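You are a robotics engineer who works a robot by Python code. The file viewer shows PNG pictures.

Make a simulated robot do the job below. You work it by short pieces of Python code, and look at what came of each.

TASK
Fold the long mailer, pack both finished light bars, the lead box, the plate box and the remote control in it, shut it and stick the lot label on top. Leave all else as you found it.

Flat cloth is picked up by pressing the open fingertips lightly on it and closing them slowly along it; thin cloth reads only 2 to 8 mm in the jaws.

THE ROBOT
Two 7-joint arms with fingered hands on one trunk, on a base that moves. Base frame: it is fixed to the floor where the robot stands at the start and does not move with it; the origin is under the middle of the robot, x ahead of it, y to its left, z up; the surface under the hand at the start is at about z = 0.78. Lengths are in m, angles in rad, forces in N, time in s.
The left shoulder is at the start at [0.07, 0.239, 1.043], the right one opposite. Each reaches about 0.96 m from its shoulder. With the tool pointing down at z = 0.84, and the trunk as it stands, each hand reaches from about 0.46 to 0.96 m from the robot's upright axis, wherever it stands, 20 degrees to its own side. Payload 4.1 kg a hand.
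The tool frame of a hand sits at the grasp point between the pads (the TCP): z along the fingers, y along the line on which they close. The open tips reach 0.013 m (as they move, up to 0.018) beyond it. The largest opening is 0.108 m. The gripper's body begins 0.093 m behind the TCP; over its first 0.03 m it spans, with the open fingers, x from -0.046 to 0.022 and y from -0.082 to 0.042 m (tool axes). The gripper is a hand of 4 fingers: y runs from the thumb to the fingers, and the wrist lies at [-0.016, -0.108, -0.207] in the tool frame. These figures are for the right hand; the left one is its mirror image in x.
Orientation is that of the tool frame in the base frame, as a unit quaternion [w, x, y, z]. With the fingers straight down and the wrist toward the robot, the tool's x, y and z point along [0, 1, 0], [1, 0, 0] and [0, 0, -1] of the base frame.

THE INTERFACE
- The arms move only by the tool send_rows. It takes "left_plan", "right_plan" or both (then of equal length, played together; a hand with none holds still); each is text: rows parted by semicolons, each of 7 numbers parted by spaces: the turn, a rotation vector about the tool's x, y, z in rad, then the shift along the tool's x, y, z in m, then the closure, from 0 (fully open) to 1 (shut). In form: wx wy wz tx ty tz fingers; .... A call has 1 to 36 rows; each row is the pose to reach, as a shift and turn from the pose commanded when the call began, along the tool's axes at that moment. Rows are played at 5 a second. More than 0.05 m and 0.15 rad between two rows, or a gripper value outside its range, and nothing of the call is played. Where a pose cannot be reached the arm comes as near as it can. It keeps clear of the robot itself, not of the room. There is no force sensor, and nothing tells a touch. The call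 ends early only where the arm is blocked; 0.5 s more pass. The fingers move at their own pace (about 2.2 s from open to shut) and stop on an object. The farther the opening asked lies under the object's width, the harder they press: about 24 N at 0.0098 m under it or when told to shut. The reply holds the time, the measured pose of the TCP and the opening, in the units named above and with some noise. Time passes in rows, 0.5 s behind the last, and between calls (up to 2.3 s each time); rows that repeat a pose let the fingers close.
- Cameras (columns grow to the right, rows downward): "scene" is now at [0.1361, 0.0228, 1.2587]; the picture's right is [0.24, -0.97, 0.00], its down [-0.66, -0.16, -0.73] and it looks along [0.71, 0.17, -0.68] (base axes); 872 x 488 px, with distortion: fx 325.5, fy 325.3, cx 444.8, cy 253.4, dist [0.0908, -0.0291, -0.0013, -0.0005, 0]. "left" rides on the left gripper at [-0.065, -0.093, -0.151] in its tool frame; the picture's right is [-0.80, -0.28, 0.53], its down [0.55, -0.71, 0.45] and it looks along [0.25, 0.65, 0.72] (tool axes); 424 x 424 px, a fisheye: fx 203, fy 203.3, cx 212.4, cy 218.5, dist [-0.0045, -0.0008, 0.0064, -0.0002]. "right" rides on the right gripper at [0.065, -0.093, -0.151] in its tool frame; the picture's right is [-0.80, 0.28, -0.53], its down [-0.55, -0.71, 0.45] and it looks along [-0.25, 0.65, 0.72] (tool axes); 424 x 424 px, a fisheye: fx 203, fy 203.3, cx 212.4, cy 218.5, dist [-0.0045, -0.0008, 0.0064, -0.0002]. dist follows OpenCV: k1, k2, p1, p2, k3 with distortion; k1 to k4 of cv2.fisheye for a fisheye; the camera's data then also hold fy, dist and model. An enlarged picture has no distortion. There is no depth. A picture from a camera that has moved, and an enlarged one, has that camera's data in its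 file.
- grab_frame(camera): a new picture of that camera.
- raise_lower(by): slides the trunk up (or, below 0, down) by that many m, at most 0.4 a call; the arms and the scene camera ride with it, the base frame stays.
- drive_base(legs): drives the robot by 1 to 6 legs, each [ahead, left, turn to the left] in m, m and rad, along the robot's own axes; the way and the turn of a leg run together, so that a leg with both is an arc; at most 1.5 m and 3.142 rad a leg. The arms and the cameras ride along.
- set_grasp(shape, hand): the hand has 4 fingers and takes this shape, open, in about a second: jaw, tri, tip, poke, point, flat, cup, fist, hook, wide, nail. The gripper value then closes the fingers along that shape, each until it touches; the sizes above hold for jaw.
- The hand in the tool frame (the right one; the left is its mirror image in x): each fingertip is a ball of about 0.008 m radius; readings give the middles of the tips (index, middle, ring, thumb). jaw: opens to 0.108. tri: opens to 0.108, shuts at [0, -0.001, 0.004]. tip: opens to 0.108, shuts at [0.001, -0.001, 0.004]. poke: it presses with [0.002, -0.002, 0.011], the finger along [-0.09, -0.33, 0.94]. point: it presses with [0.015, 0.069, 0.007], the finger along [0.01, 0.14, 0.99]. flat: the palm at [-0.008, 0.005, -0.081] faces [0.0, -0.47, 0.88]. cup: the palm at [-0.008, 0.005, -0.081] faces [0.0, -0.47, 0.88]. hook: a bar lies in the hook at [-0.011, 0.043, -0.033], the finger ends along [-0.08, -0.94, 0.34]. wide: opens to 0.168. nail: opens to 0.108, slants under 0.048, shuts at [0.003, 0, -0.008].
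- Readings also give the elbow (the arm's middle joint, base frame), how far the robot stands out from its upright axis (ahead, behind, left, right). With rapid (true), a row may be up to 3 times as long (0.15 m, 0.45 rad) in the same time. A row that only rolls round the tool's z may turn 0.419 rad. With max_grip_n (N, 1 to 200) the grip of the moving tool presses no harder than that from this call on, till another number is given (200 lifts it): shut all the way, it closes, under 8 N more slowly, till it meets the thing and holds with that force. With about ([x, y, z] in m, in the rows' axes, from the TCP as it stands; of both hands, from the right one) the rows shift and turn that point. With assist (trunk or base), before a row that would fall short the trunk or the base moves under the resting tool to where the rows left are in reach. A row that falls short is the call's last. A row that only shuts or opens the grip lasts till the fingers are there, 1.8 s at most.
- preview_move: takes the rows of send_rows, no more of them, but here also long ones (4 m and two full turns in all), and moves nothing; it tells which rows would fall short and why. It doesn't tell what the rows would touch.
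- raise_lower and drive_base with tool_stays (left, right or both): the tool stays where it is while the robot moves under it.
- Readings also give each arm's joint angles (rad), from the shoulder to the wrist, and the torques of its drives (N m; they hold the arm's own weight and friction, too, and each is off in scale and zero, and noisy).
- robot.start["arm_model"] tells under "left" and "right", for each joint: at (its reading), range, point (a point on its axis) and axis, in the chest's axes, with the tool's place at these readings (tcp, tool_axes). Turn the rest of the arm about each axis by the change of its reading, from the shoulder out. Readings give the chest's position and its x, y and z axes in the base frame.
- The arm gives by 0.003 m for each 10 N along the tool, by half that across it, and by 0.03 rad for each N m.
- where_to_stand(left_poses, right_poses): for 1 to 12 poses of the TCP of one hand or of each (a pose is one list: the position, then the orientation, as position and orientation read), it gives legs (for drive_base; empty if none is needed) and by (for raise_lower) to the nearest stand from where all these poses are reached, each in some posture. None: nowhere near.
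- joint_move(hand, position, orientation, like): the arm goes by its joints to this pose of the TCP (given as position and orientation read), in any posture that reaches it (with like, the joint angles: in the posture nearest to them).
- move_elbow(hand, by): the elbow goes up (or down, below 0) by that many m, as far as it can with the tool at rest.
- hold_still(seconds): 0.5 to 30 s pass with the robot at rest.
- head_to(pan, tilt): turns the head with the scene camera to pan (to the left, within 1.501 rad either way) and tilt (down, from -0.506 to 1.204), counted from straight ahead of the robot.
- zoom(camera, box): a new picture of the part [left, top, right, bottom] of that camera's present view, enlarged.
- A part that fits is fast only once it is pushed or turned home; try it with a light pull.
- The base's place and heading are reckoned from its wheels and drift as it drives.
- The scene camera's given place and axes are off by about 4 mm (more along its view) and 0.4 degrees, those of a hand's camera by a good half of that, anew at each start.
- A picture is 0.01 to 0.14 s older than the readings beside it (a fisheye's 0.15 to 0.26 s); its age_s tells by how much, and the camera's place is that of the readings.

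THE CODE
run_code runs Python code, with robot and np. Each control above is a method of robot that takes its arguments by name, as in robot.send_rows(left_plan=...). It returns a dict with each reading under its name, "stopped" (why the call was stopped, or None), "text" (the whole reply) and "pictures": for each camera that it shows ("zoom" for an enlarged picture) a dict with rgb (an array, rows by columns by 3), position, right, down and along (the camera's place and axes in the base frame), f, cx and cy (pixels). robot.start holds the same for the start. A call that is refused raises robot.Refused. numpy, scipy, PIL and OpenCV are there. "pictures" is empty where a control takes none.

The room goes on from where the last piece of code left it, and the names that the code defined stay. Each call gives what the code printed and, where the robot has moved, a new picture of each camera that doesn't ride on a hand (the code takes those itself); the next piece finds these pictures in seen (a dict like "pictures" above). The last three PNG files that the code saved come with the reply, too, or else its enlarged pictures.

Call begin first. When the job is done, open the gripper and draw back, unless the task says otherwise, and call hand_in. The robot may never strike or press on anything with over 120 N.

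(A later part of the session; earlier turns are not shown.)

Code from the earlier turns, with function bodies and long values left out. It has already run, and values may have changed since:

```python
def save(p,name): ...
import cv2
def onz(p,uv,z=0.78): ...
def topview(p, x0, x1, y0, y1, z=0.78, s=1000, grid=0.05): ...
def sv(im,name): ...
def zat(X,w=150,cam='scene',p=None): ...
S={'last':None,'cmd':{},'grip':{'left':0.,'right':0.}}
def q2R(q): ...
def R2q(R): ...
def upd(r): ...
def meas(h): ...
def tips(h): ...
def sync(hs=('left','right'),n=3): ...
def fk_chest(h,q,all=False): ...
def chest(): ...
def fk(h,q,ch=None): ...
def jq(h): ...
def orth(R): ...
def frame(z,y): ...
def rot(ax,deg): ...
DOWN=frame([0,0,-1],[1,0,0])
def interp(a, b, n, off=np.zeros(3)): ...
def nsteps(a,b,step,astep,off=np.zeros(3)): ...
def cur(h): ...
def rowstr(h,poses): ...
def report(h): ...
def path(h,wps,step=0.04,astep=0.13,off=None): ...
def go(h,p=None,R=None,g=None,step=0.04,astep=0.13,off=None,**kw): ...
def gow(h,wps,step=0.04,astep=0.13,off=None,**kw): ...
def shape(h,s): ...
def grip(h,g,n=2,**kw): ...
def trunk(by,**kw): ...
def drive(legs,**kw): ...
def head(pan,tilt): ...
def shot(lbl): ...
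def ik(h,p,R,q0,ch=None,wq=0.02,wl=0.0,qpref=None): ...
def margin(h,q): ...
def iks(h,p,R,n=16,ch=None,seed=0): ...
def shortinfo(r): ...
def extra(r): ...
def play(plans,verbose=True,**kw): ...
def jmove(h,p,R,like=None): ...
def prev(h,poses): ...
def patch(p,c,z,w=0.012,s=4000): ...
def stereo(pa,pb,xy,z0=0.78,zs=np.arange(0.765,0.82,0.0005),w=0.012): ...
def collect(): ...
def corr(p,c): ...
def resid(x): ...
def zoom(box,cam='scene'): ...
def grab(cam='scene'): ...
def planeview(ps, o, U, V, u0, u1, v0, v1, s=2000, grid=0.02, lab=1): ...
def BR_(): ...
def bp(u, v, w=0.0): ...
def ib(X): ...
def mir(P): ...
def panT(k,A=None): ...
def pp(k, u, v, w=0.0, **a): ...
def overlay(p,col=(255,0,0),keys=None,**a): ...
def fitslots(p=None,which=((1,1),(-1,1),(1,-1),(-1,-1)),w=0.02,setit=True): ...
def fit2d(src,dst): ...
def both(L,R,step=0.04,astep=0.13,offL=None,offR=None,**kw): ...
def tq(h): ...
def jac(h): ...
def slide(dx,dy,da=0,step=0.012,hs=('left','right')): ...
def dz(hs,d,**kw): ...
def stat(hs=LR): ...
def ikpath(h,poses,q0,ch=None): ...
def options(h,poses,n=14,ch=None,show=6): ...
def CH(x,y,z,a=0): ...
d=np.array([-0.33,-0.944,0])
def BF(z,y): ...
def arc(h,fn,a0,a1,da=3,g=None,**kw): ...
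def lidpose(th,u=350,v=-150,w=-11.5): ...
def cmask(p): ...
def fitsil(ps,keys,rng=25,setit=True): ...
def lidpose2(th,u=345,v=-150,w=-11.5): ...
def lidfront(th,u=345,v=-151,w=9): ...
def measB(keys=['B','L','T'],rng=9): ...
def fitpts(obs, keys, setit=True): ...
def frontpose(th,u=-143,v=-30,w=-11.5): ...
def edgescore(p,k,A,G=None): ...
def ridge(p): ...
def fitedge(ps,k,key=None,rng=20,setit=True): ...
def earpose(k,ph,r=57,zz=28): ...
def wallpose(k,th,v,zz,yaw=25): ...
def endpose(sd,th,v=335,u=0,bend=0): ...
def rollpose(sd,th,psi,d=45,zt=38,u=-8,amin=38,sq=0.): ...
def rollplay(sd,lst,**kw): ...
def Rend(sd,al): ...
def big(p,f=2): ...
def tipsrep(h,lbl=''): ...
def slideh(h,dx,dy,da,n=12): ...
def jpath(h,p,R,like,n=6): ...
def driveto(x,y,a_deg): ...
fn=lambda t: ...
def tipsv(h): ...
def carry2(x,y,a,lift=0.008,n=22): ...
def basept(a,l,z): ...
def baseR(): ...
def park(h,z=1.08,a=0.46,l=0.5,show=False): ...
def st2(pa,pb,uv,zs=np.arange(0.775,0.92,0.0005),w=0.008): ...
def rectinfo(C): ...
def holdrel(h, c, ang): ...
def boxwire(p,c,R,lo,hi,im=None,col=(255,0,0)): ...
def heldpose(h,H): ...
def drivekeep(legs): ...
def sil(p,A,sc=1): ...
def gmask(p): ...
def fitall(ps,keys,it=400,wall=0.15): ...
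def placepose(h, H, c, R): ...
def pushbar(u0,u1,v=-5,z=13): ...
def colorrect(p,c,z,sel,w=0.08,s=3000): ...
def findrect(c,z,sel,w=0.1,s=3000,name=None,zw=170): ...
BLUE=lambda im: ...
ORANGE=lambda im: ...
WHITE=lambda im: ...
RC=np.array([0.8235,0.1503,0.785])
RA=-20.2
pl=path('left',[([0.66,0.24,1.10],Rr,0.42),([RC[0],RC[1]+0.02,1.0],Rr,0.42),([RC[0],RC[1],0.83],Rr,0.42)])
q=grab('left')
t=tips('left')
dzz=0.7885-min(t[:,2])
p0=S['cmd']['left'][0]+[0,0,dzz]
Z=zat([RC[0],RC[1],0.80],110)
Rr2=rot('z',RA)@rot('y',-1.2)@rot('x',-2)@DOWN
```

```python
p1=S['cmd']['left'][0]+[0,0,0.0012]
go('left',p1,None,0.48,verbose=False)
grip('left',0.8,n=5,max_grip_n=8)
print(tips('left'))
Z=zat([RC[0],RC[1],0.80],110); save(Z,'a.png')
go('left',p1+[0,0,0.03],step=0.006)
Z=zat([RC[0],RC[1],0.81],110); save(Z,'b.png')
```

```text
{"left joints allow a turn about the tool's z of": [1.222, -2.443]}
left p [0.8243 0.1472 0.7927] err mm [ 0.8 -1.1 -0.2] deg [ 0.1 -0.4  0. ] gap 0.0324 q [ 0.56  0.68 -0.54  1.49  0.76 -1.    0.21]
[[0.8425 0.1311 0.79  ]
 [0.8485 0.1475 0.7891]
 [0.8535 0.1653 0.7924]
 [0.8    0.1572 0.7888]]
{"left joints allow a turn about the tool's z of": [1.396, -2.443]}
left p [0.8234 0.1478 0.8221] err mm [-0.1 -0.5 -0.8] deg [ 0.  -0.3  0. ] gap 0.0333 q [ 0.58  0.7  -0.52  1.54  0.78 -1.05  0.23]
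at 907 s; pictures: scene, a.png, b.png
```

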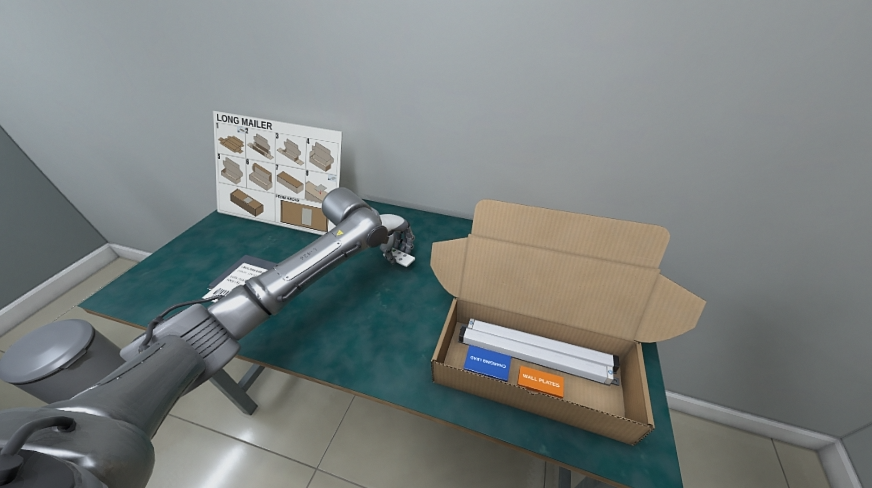

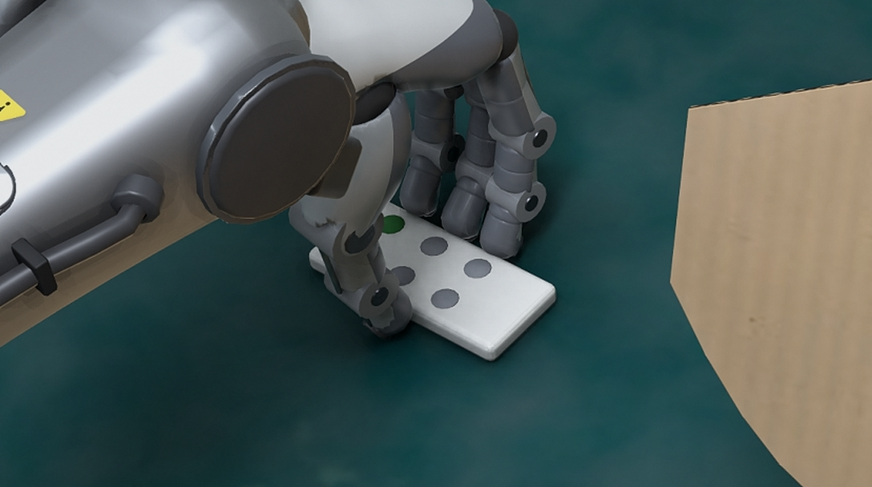

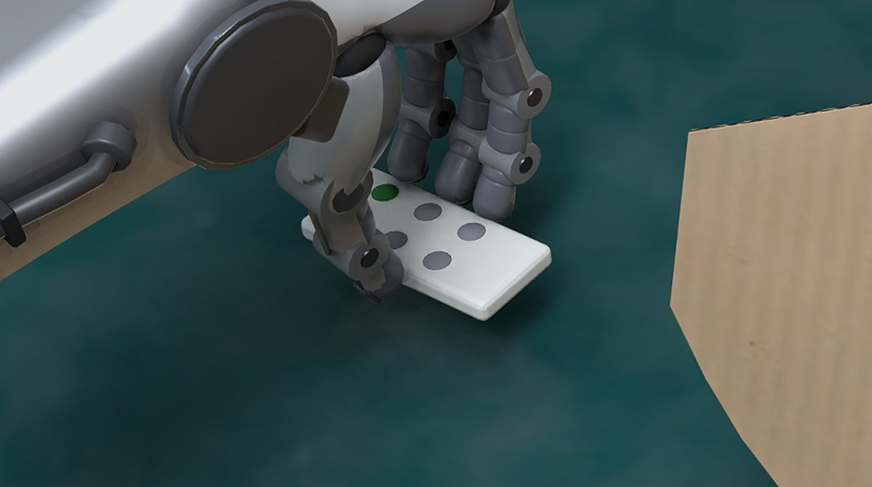

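```python
Rflat=rot('z',-3.6)@rot('y',-1.2)@rot('x',-2)@DOWN
go('left',[0.71,0.16,0.83],Rflat,step=0.02,astep=0.07)
drive([[-0.13,0,0]])
go('left',S['cmd']['left'][0]+[0,0,0.085],step=0.02)
Z=zat(meas('left')[0],150); save(Z,'a.png')
print(S['last']['left_finger_gap'])
```

```text
{"left joints allow a turn about the tool's z of": [3.84, -3.491]}
left p [0.7093 0.1597 0.8321] err mm [-0.7 -0.3  2.1] deg [-0.2 -0.1 -0.2] gap 0.024 q [ 0.29  0.73 -0.43  1.98  0.45 -1.27  0.65]
[-0.0373, -0.1432, -0.002]
{"left joints allow a turn about the tool's z of": [3.84, -0.873]}
left p [0.582  0.1616 0.9197] err mm [ 0.1 -0.2  3.2] deg [0. 0. 0.] gap 0.0216 q [ 0.39  0.8  -0.36  2.1   0.58 -1.46  0.69]
0.0216
at 912 s; pictures: scene, a.png
```

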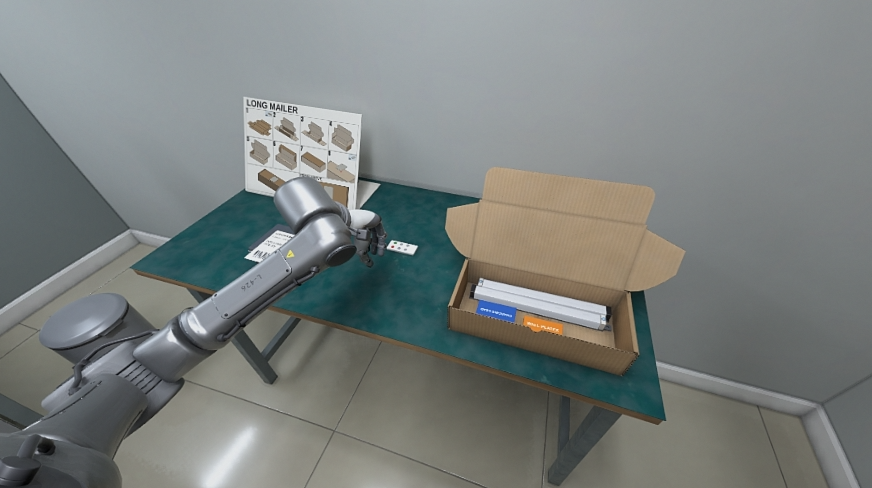

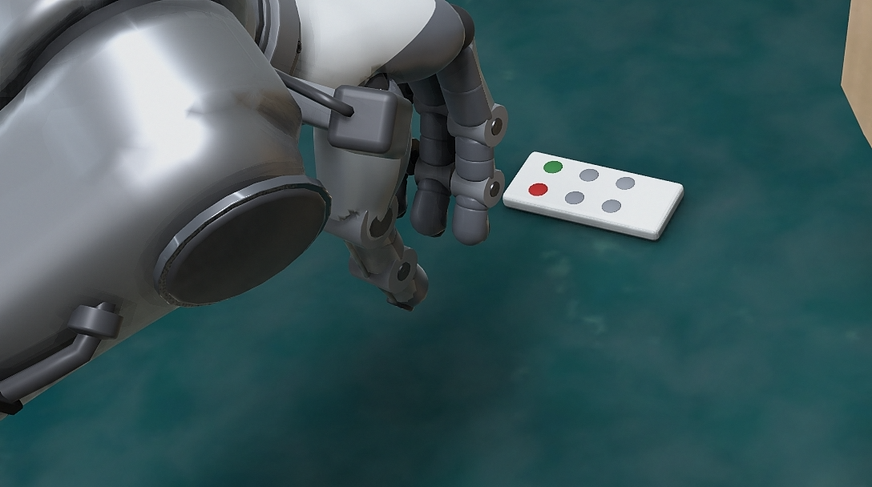

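```python
go('left',[0.56,0.28,0.98],DOWN,0.0)
shape('left','nail')
c,a=findrect([0.72,0.15],0.7895,WHITE,w=0.09,name='a.png',zw=130)
for g in (0.5,0.56,0.66,0.8):
    grip('left',g,n=3,verbose=False); print(g,S['last']['left_finger_gap'],S['last']['left_fingertips'])
grip('left',0.56,n=3,verbose=False)
Z=zat(meas('left')[0],130); save(Z,'b.png')
q=grab('left'); sv(cv2.resize(q['rgb'],(848,848)),'c.png')
```

```text
{"left joints allow a turn about the tool's z of": [3.665, -0.873]}
left p [0.5587 0.2812 0.9795] err mm [-1.3  1.2 -0.5] deg [-0.2 -0.  -0.2] gap 0.1074 q [ 0.3   1.01 -0.11  2.11  0.82 -1.48  0.6 ]
centre [0.7574 0.1687] size 84.6 x 39.1 angle 85.5
0.5 0.0545 [[-0.0008, 0.0353, -0.0039], [0.0093, -0.0038, -0.051], [0.0271, -0.0083, -0.06], [0.0026, -0.0352, -0.0059]]
0.56 0.0469 [[-0.0001, 0.0311, -0.0073], [0.0093, -0.0038, -0.051], [0.0265, -0.0073, -0.0609], [0.002, -0.0318, -0.0081]]
0.66 0.0371 [[-0.0013, 0.0252, -0.0077], [0.0098, -0.0039, -0.0502], [0.0265, -0.0073, -0.0609], [0.0008, -0.0271, -0.0088]]
0.8 0.0216 [[-0.0017, 0.0192, -0.0072], [0.0093, -0.0038, -0.0508], [0.0265, -0.0073, -0.0609], [-0.0004, -0.0188, -0.0092]]
at 923 s; pictures: scene, a.png, b.png, c.png
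```

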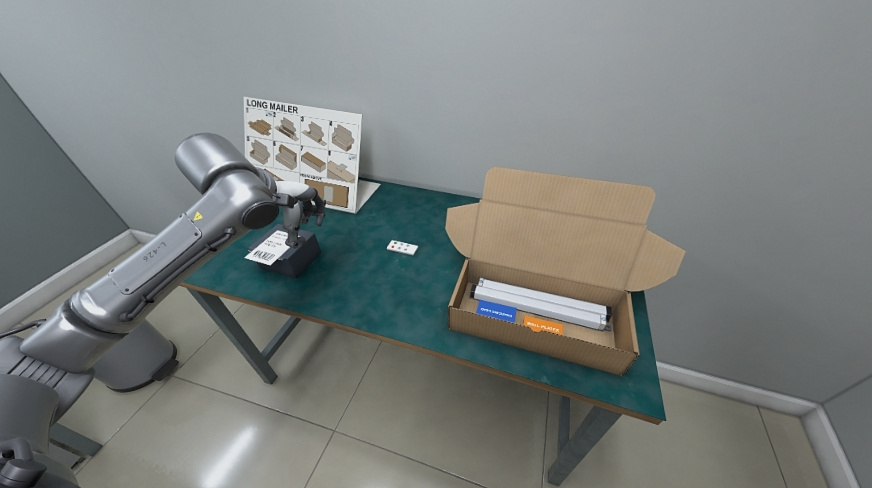

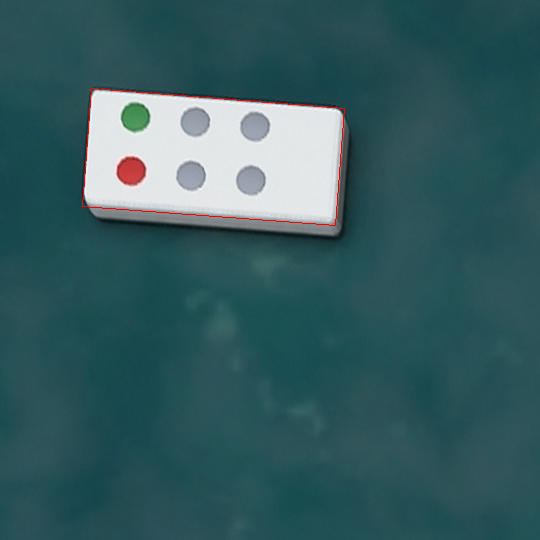

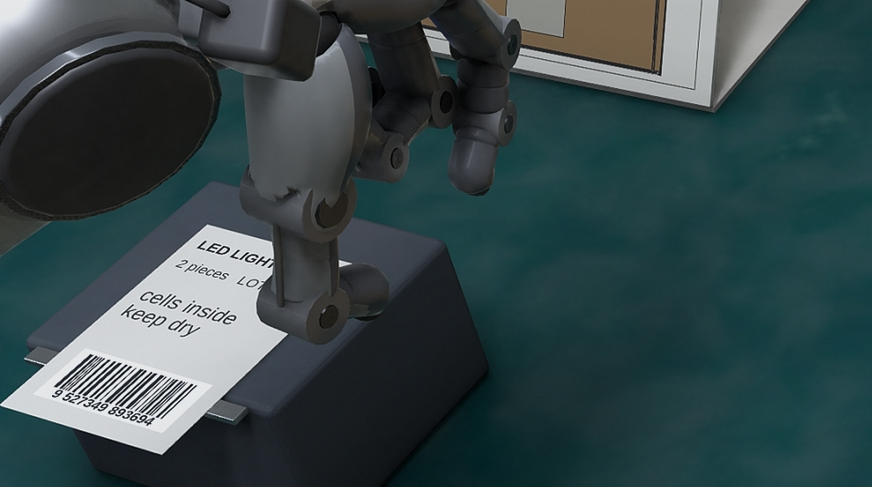

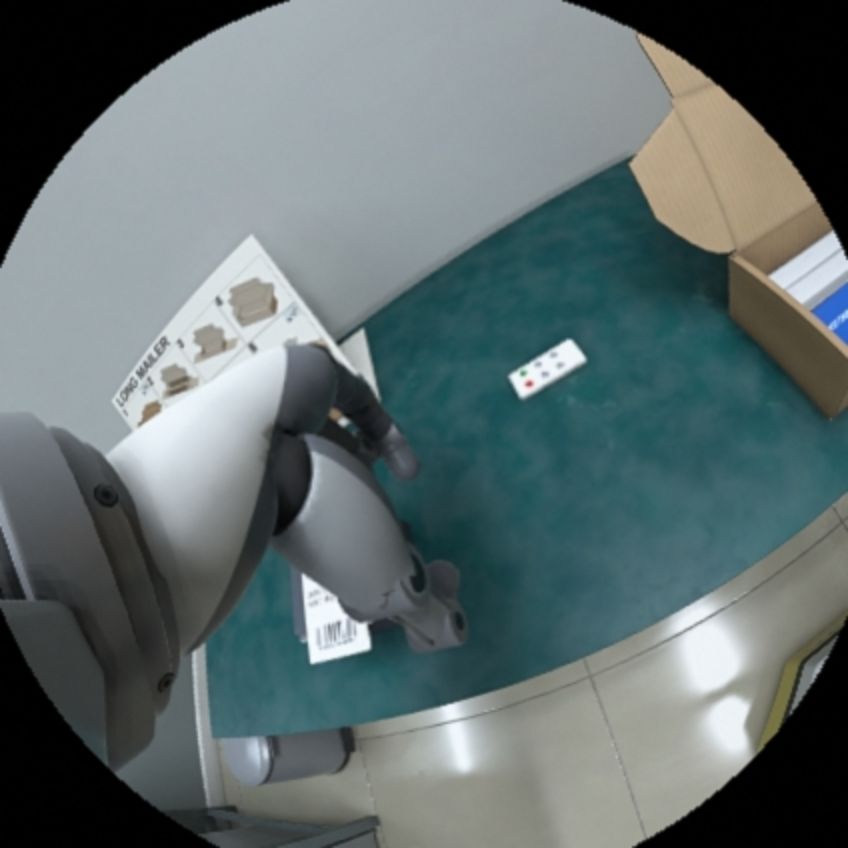

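```python
go('left',[0.62,0.22,1.0],rot('z',-55)@DOWN,0.56)
P,R=meas('left')
Z=zat(P+[0,0,0.04],200); save(Z,'b.png')
im=planeview([Z],P,-R[:,2],-R[:,1],-0.03,0.13,-0.09,0.09,s=4000,grid=0.01); sv(im,'a.png')
```

```text
{"left joints allow a turn about the tool's z of": [2.618, -3.142]}
left p [0.6179 0.2183 1.0004] err mm [-2.1 -1.7  0.4] deg [0.2 0.1 0. ] gap 0.0479 q [ 0.65  0.99 -0.24  1.74  1.46 -1.45 -0.4 ]
at 926 s; pictures: scene, b.png, a.png
```

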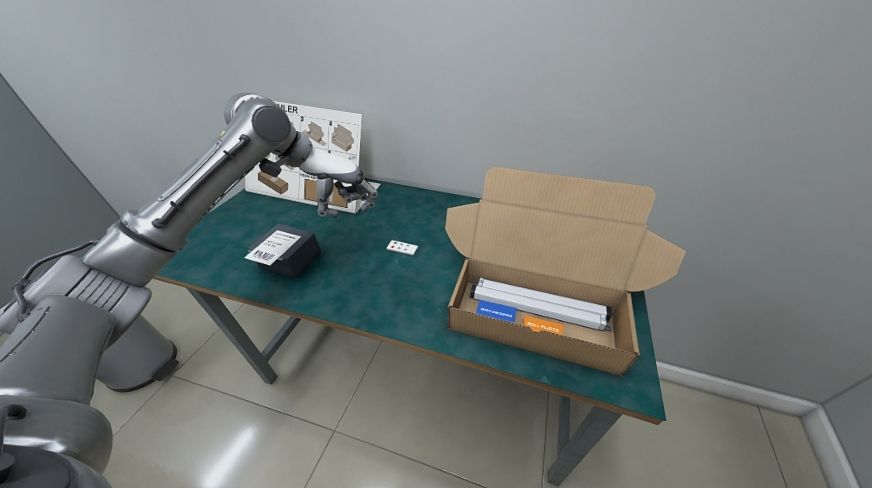

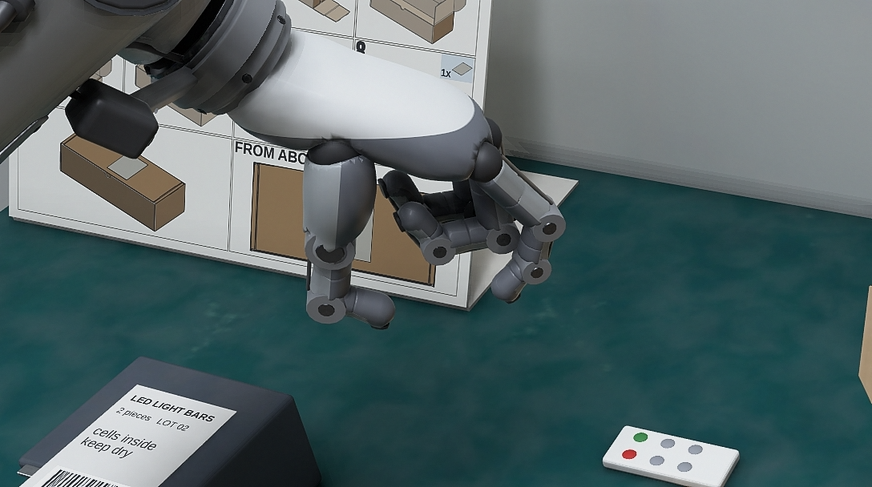

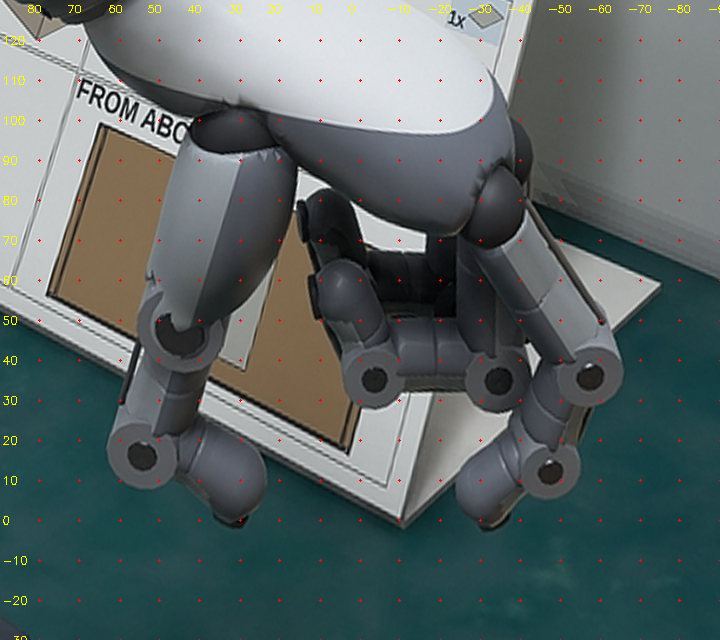

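```python
go('left',None,None,0.0,verbose=False)
shape('left','tri')
grip('left',0.62,n=3)
P,R=meas('left'); print(S['last']['left_fingertips'])
Z=zat(P+[0,0,0.04],200)
im=planeview([Z],P,-R[:,2],-R[:,1],-0.03,0.13,-0.09,0.09,s=4000,grid=0.01); sv(im,'a.png')
Z=zat([0.7574,0.1687,0.785],50); save(Z,'b.png')
e=rot('z',85.5)[:,0]; n_=rot('z',85.5-90)[:,0]
im=planeview([Z],np.array([0.7574,0.1687,0.78])-n_*0.019,[0,0,1],e,-0.01,0.03,-0.05,0.05,s=9000,grid=0.005); sv(im,'c.png')
```

```text
{"left joints allow a turn about the tool's z of": [2.618, -3.142]}
left p [0.6182 0.2185 1.0003] err mm [-1.8 -1.5  0.3] deg [0.2 0.1 0.2] gap 0.0414 q [ 0.65  0.99 -0.24  1.74  1.46 -1.45 -0.4 ]
[[-0.0091, 0.0282, 0.0043], [0.0095, 0.0286, 0.0042], [0.0271, -0.0079, -0.0585], [0.0019, -0.0293, 0.003]]
at 934 s; pictures: scene, a.png, b.png, c.png
```

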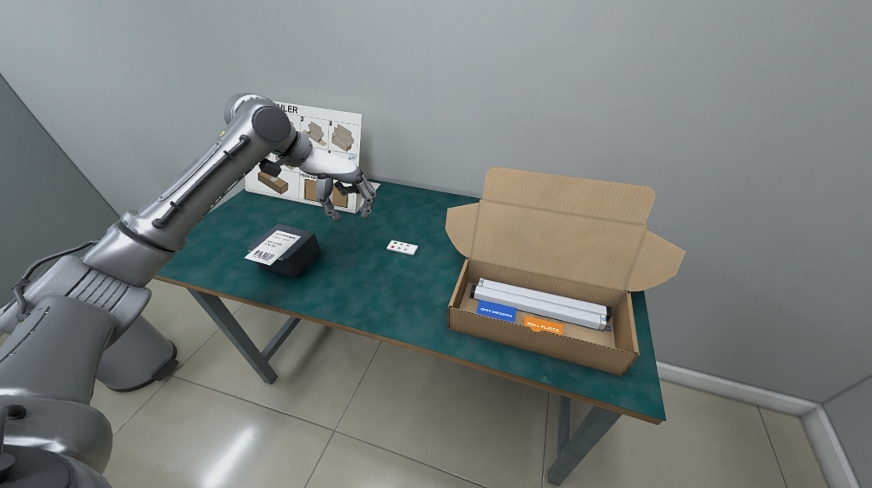

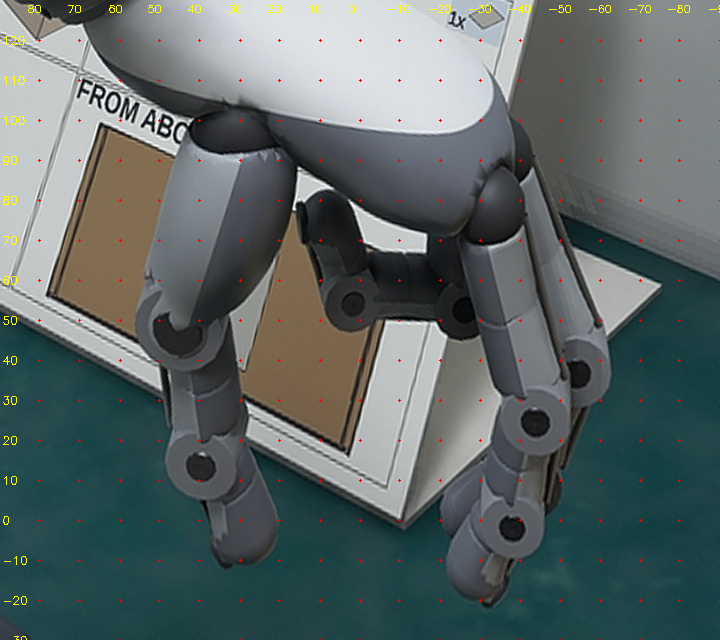

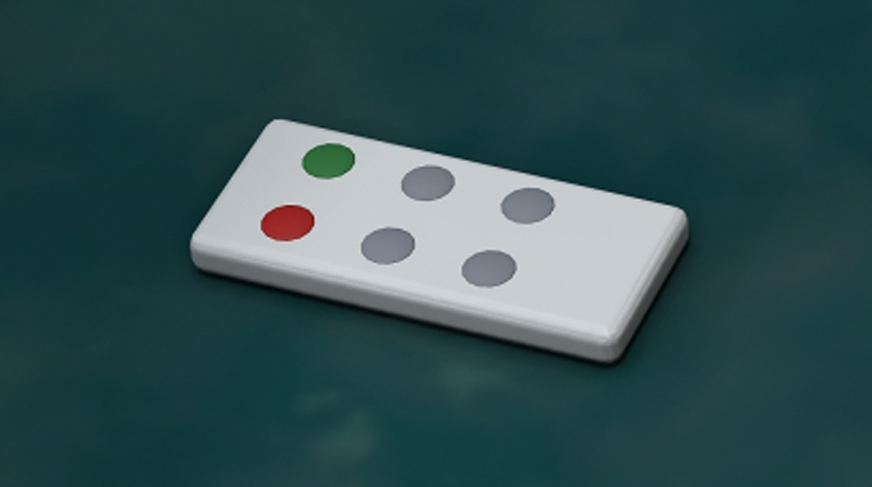

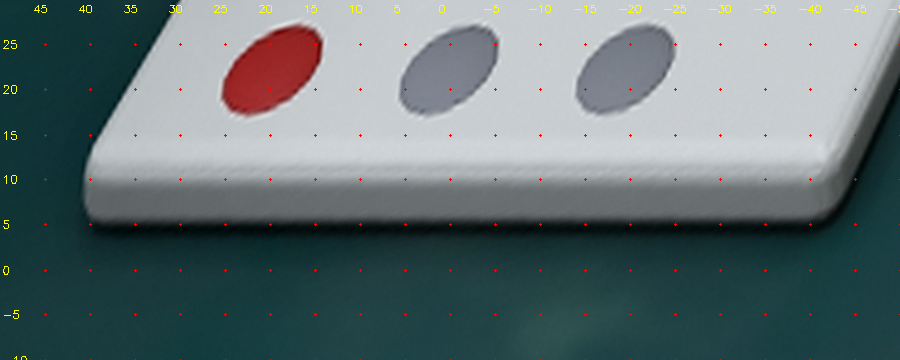

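```python
go('left',[0.56,0.36,1.05],rot('z',-5)@DOWN,0.45)
trunk(-0.05)
c,a=findrect([0.76,0.17],0.7865,WHITE,w=0.07,name='a.png',zw=100)
p=grab(); Z=zat([0.48,0.13,0.78],260,p=p)
im=planeview([Z,p],[0,0,0.78],[1,0,0],[0,1,0],0.42,0.56,0.0,0.3,s=3000,grid=0.02); sv(im,'b.png')
g=((im[:,:,1].astype(int)-im[:,:,0])>15)
ys=[];xs=[]
for col in range(40,860,20):
    r=np.where(g[:,col])[0]; 
    if len(r): ys.append(0.3-(col+.5)/3000); xs.append(0.56-(r.max()+1)/3000)
k=np.polyfit(ys,xs,1); print(k,np.degrees(np.arctan(k[0])),np.polyval(k,0.15),np.std(np.array(xs)-np.polyval(k,ys)))
```

```text
{"left joints allow a turn about the tool's z of": [3.316, -2.443]}
left p [0.5608 0.3585 1.05  ] err mm [ 0.8 -1.5  0. ] deg [-0.3 -0.2  0.2] gap 0.0585 q [ 0.33  1.21  0.03  1.97  1.13 -1.42  0.39]
centre [0.7607 0.17  ] size 85.0 x 39.4 angle 85.5
[0.0681 0.4635] 3.895887186350496 0.47371930603948886 0.0001291999761040763
at 937 s; pictures: scene, a.png, b.png
```

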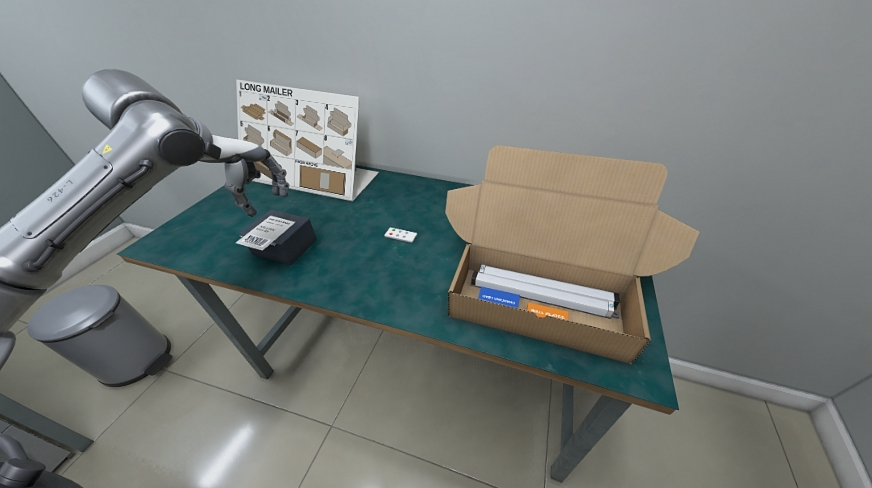

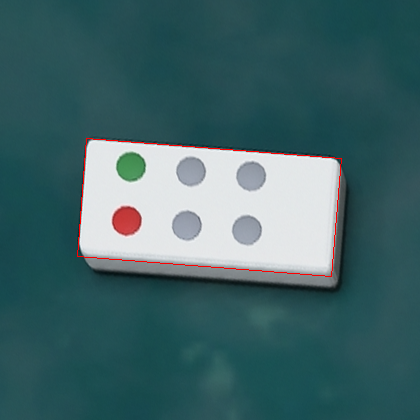

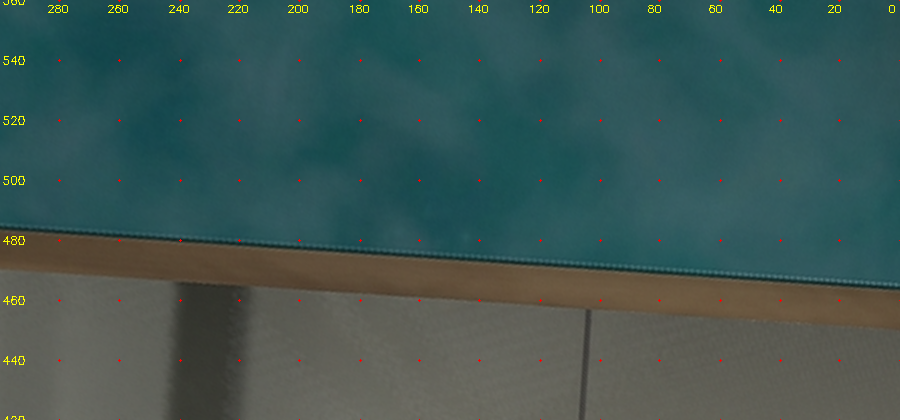

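```python
EDGE=k
RC=np.array([0.7607,0.170]); Rr=rot('z',-4.5)@rot('y',-1.0)@DOWN
gow('left',[([0.68,0.22,0.95],Rr,0.5),([RC[0],RC[1],0.83],Rr,0.5)])
go('left',[RC[0],RC[1],0.802],step=0.008)
e=meas('left')[0]-S['cmd']['left'][0]
go('left',[RC[0]-e[0]*.7,RC[1]-e[1]*.7,0.7895],step=0.004)
print(tips('left'))
Z=zat([RC[0],RC[1],0.80],100); save(Z,'a.png')
```

```text
{"left joints allow a turn about the tool's z of": [1.222, -1.745]}
left p [0.7581 0.1666 0.8309] err mm [-2.6 -3.4  0.9] deg [0.5 0.2 0. ] gap 0.0539 q [ 0.76  0.66 -0.56  1.39  0.63 -1.16  0.49]
{"left joints allow a turn about the tool's z of": [1.047, -1.745]}
left p [0.759  0.1696 0.8023] err mm [-1.7 -0.4  0.3] deg [0.4 0.  0.1] gap 0.0539 q [ 0.74  0.64 -0.56  1.34  0.61 -1.1   0.48]
{"left joints allow a turn about the tool's z of": [1.047, -1.745]}
left p [0.7617 0.1691 0.7934] err mm [-0.2 -1.2  3.9] deg [0.4 0.1 0.1] gap 0.0545 q [ 0.74  0.63 -0.57  1.3   0.61 -1.08  0.46]
[[0.7953 0.1574 0.7898]
 [0.7968 0.1756 0.7897]
 [0.7546 0.1964 0.8535]
 [0.7268 0.1747 0.7901]]
at 942 s; pictures: scene, a.png
```

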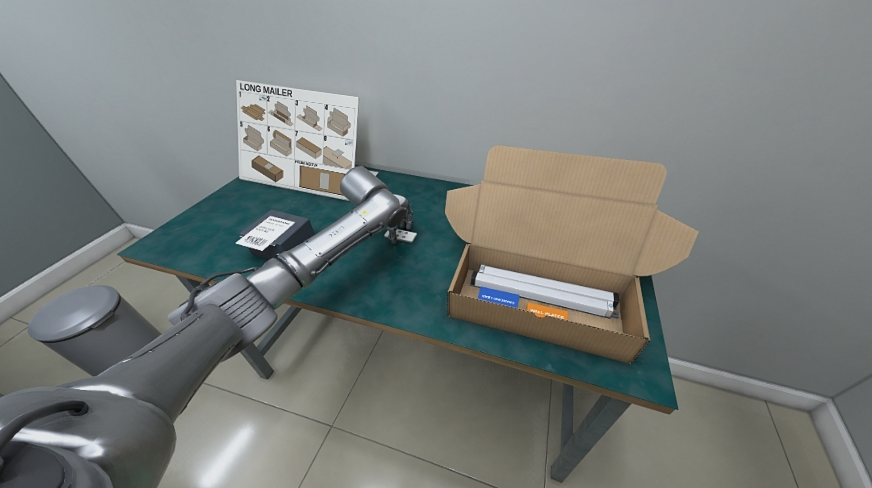

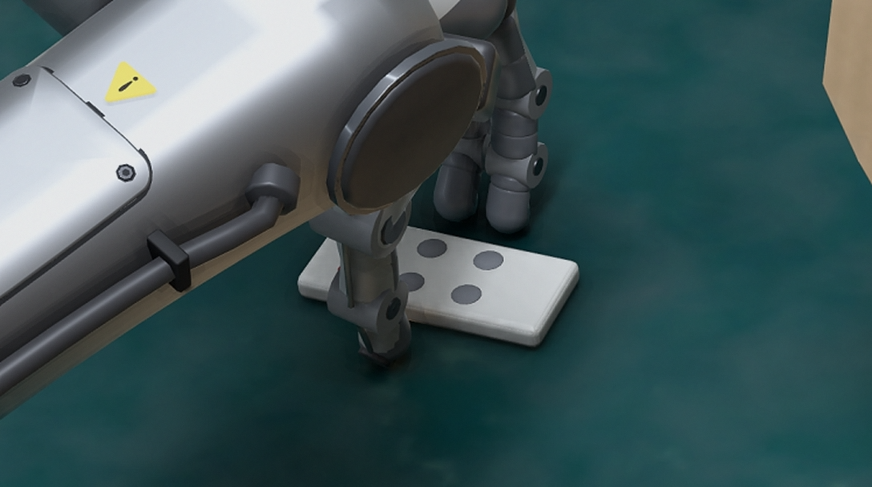

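```python
print(tq('left'))
for i in range(2):
    go('left',S['cmd']['left'][0]+[0,0,-0.002],verbose=False); print(meas('left')[0],tips('left')[:,2],tq('left'))
```

```text
[20.07  7.26  5.93  2.97 -0.51  0.35 -0.01]
[0.762  0.169  0.7932] [0.7894 0.7893 0.8533 0.7891] [17.66  7.5   5.27  2.42 -0.3   0.19  0.01]
[0.7617 0.1691 0.7931] [0.7893 0.7892 0.8532 0.7898] [16.17  6.86  4.32  1.72 -0.09  0.04 -0.12]
at 943 s; pictures: scene
```

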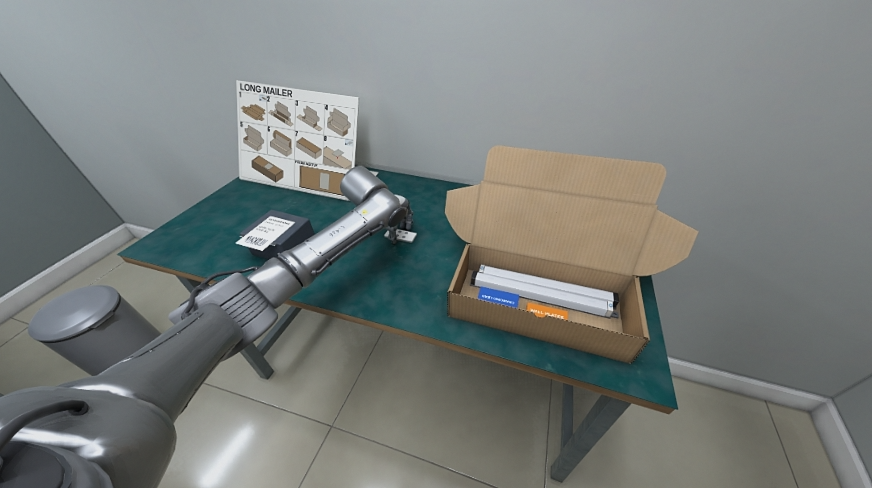

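```python
go('left',S['cmd']['left'][0]+[0,0,0.004],verbose=False)
grip('left',0.8,n=6,max_grip_n=4)
print(tips('left'))
go('left',S['cmd']['left'][0]+[0,0,0.009],step=0.003)
print(tips('left'))
Z=zat([RC[0],RC[1],0.79],80); save(Z,'a.png')
r=upd(robot.hold_still(seconds=4)); print(r['left_finger_gap'],tips('left'))
Z=zat([RC[0],RC[1],0.79],80); save(Z,'b.png')
```

```text
{"left joints allow a turn about the tool's z of": [1.047, -1.571]}
left p [0.7605 0.1695 0.794 ] err mm [-1.4 -0.8  4.5] deg [0.4 0.3 0. ] gap 0.0314 q [ 0.74  0.63 -0.57  1.3   0.61 -1.08  0.46]
[[0.7794 0.1586 0.79  ]
 [0.7822 0.177  0.7902]
 [0.7546 0.1962 0.8617]
 [0.7307 0.1747 0.7896]]
{"left joints allow a turn about the tool's z of": [1.047, -1.745]}
left p [0.7619 0.1684 0.7993] err mm [ 0.  -1.9  0.8] deg [ 0.3 -0.1  0. ] gap 0.031 q [ 0.74  0.63 -0.56  1.32  0.61 -1.09  0.47]
[[0.7816 0.1575 0.7962]
 [0.785  0.1758 0.7966]
 [0.7573 0.1961 0.8668]
 [0.7336 0.1726 0.7966]]
0.0307 [[0.7815 0.1564 0.7951]
 [0.785  0.1757 0.7965]
 [0.7564 0.1951 0.8672]
 [0.7332 0.172  0.7952]]
at 950 s; pictures: scene, a.png, b.png
```

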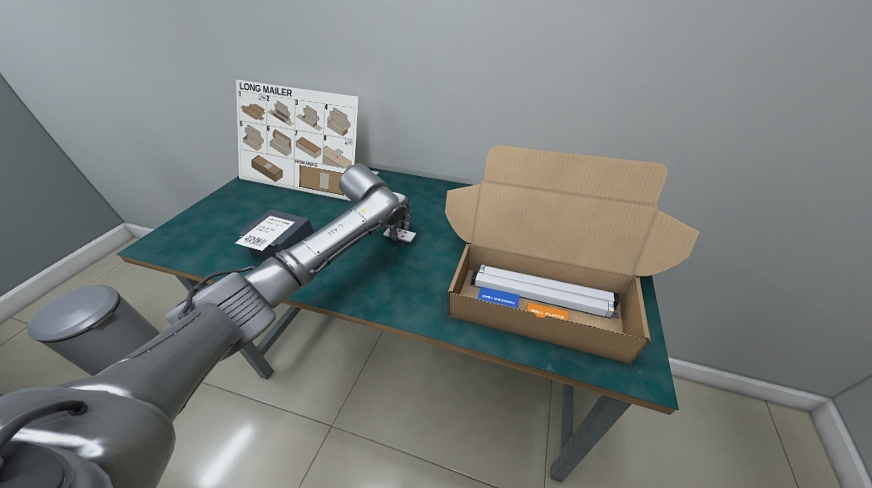

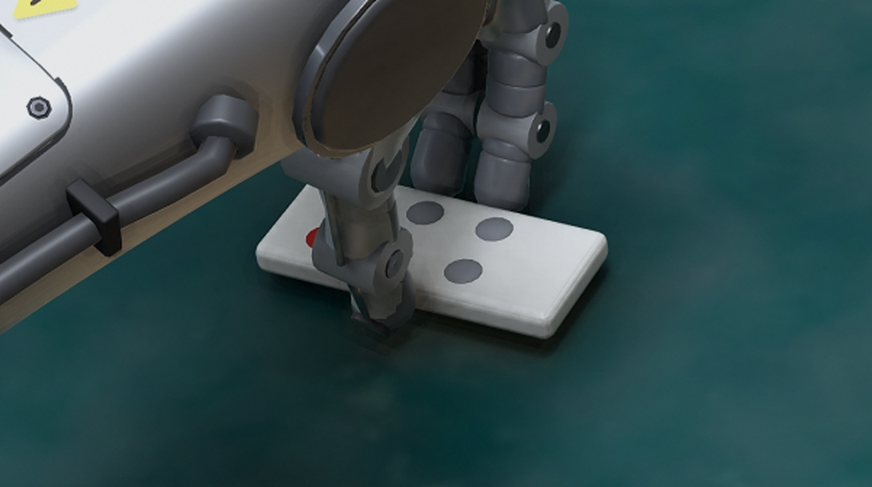

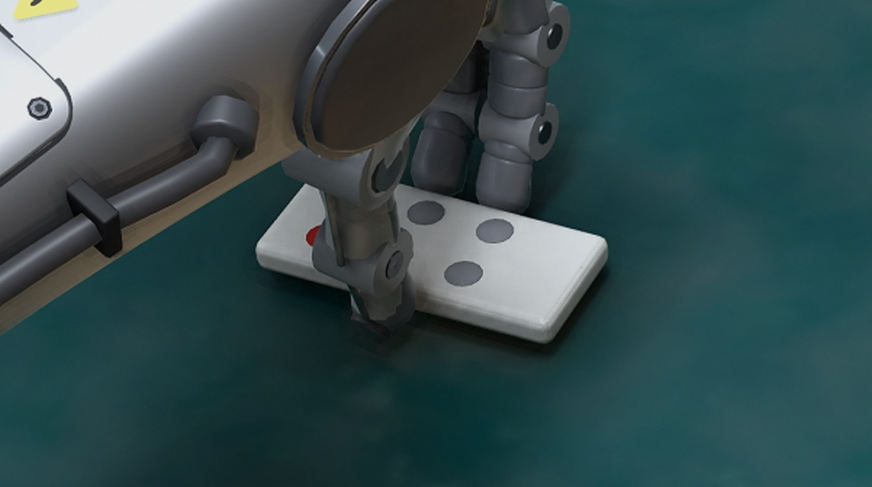

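```python
Re=rot('z',-93.9)@rot('y',-1.0)@DOWN
pl=path('left',[([0.53,0.15,0.800],Re,None)],step=0.018,astep=0.1)
print(len(pl),prev('left',pl+[(np.array([0.455,0.155,0.79]),Re,0.8)]))
qs,w=ikpath('left',[(p,R) for p,R,g in pl]+[(np.array([0.455,0.155,0.79]),Re)],jq('left'),None); print(np.round(qs[-1],2),w,min(margin('left',q).min() for q in qs))
play({'left':pl})
print(tips('left'))
Z=zat([0.52,0.15,0.79],150); save(Z,'a.png')
```

```text
16 every row is in reach
left fingertips at the last pose, as now bent (base frame): [[0.443, 0.136, 0.786], [0.462, 0.133, 0.786], [0.482, 0.161, 0.858], [0.458, 0.184, 0.786]]
[ 0.36  1.08 -0.46  1.99  1.68 -1.29 -0.99] (np.float64(1.6246356723167216e-06), np.float64(1.1540327347599724e-05)) 0.5215470539657909
{"left joints allow a turn about the tool's z of": [2.443, -2.443]}
left p [0.5298 0.1496 0.799 ] err mm [-0.2 -0.4 -1. ] deg [ 0.2 -0.3 -0.3] gap 0.0307 q [ 0.55  0.99 -0.53  1.77  1.7  -1.36 -1.04]
[[0.5179 0.13   0.7948]
 [0.5373 0.1265 0.7962]
 [0.5566 0.1549 0.867 ]
 [0.5334 0.1784 0.7951]]
at 954 s; pictures: scene, a.png
```

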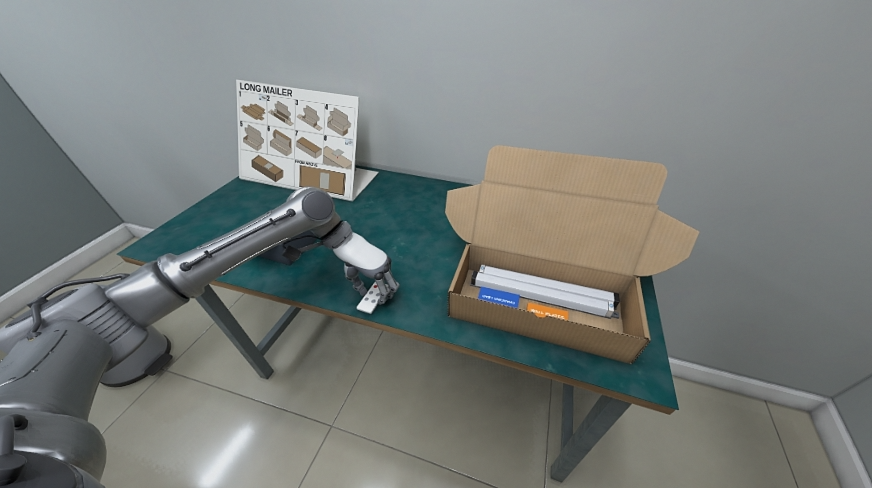

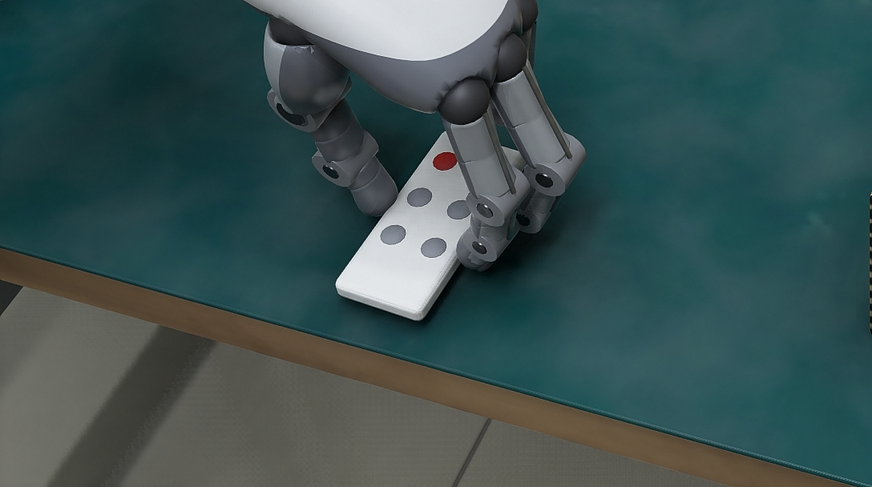

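```python
A=onz(Z,(336,286),0.787); B=onz(Z,(421,314),0.787); print(A,B)
endx=(A[0]+B[0])/2; ey=(A[1]+B[1])/2; ex=np.polyval(EDGE,ey)+0.0015; print(endx,ex)
d=(ex-0.031)-endx; print(d)
c0=S['cmd']['left'][0].copy()
go('left',c0+[d,0,-0.001],step=0.01)
go('left',c0+[d,0,-0.007],step=0.003)
print(tips('left'))
Z=zat([0.48,0.15,0.79],120); save(Z,'a.png')
im=planeview([Z],[0,0,0.785],[1,0,0],[0,1,0],0.42,0.55,0.08,0.22,s=5000,grid=0.01); sv(im,'b.png')
```

```text
[[0.4941 0.1796 0.787 ]] [[0.4896 0.1427 0.787 ]]
Traceback (most recent call last):
  File "code127", line 2, in <module>
    endx=(A[0]+B[0])/2; ey=(A[1]+B[1])/2; ex=np.polyval(EDGE,ey)+0.0015; print(endx,ex)
                            ~^^^
IndexError: index 1 is out of bounds for axis 0 with size 1
at 954 s; pictures: none, as the robot has not moved
```

```python
A=A[0];B=B[0]
endx=(A[0]+B[0])/2; ey=(A[1]+B[1])/2; ex=np.polyval(EDGE,ey)+0.0015; print(endx,ex)
d=(ex-0.030)-endx; print(d)
c0=S['cmd']['left'][0].copy()
go('left',c0+[d,0,-0.001],step=0.01)
go('left',c0+[d,0,-0.007],step=0.003)
print(tips('left'))
Z=zat([0.48,0.15,0.79],120); save(Z,'a.png')
im=planeview([Z],[0,0,0.785],[1,0,0],[0,1,0],0.42,0.55,0.08,0.22,s=5000,grid=0.01); sv(im,'b.png')
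```

```text
0.49185377468998354 0.4759797257195648
-0.045874048970418746
{"left joints allow a turn about the tool's z of": [2.793, -2.443]}
left p [0.483  0.1491 0.799 ] err mm [-1.1 -0.9  0. ] deg [ 0.2 -0.  -0.2] gap 0.0307 q [ 0.44  1.06 -0.5   1.93  1.69 -1.31 -0.98]
{"left joints allow a turn about the tool's z of": [2.793, -2.443]}
left p [0.4817 0.1495 0.7936] err mm [-2.4 -0.5  0.6] deg [ 0.3  0.1 -0.2] gap 0.0307 q [ 0.44  1.05 -0.5   1.92  1.68 -1.31 -0.99]
[[0.4698 0.1299 0.7895]
 [0.4893 0.1265 0.7907]
 [0.5088 0.1547 0.8615]
 [0.4852 0.1783 0.7897]]
at 956 s; pictures: scene, a.png, b.png
```

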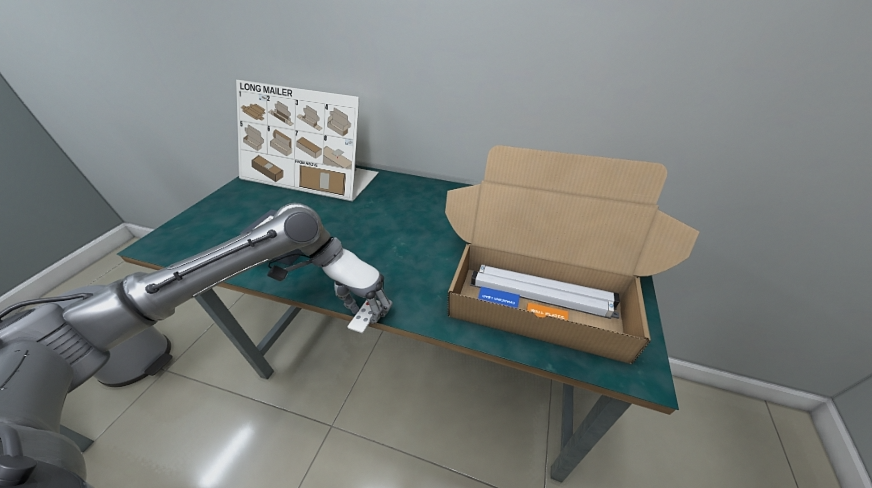

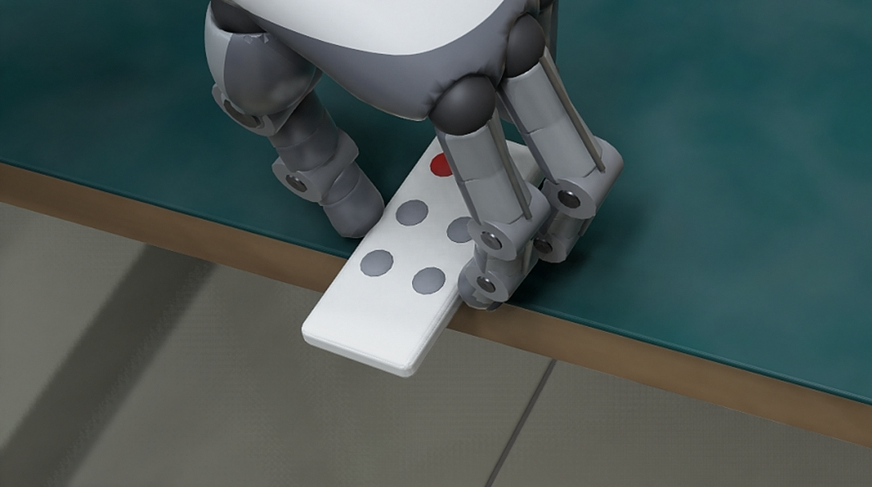

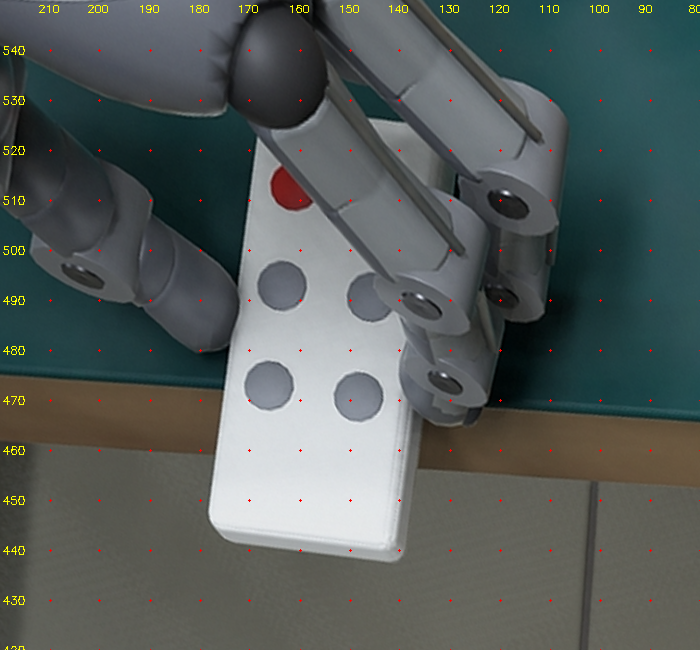

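```python
for g in (0.74,0.68,0.6,0.48): grip('left',g,n=2,verbose=False)
go('left',S['cmd']['left'][0]+[0,0,0.003],verbose=False)
Re=rot('z',-97.5)@rot('y',-1.0)@DOWN
Z=zat([0.48,0.15,0.79],120)
im=planeview([Z],[0,0,0.785],[1,0,0],[0,1,0],0.42,0.55,0.08,0.22,s=5000,grid=0.01); sv(im,'a.png')
go('left',[0.460,0.157,0.797],Re,step=0.007)
print(tips('left'))
Z=zat([0.48,0.15,0.79],120)
im=planeview([Z],[0,0,0.785],[1,0,0],[0,1,0],0.42,0.55,0.08,0.22,s=5000,grid=0.01); sv(im,'b.png')
```

```text
{"left joints allow a turn about the tool's z of": [2.793, -2.967]}
left p [0.458  0.1575 0.7992] err mm [-2.   0.5  2.2] deg [0.3 0.  0.2] gap 0.0542 q [ 0.4   1.1  -0.48  1.98  1.72 -1.32 -1.03]
[[0.4445 0.125  0.7941]
 [0.4626 0.1205 0.7957]
 [0.4859 0.1612 0.8589]
 [0.4663 0.1928 0.7957]]
at 962 s; pictures: scene, a.png, b.png
```

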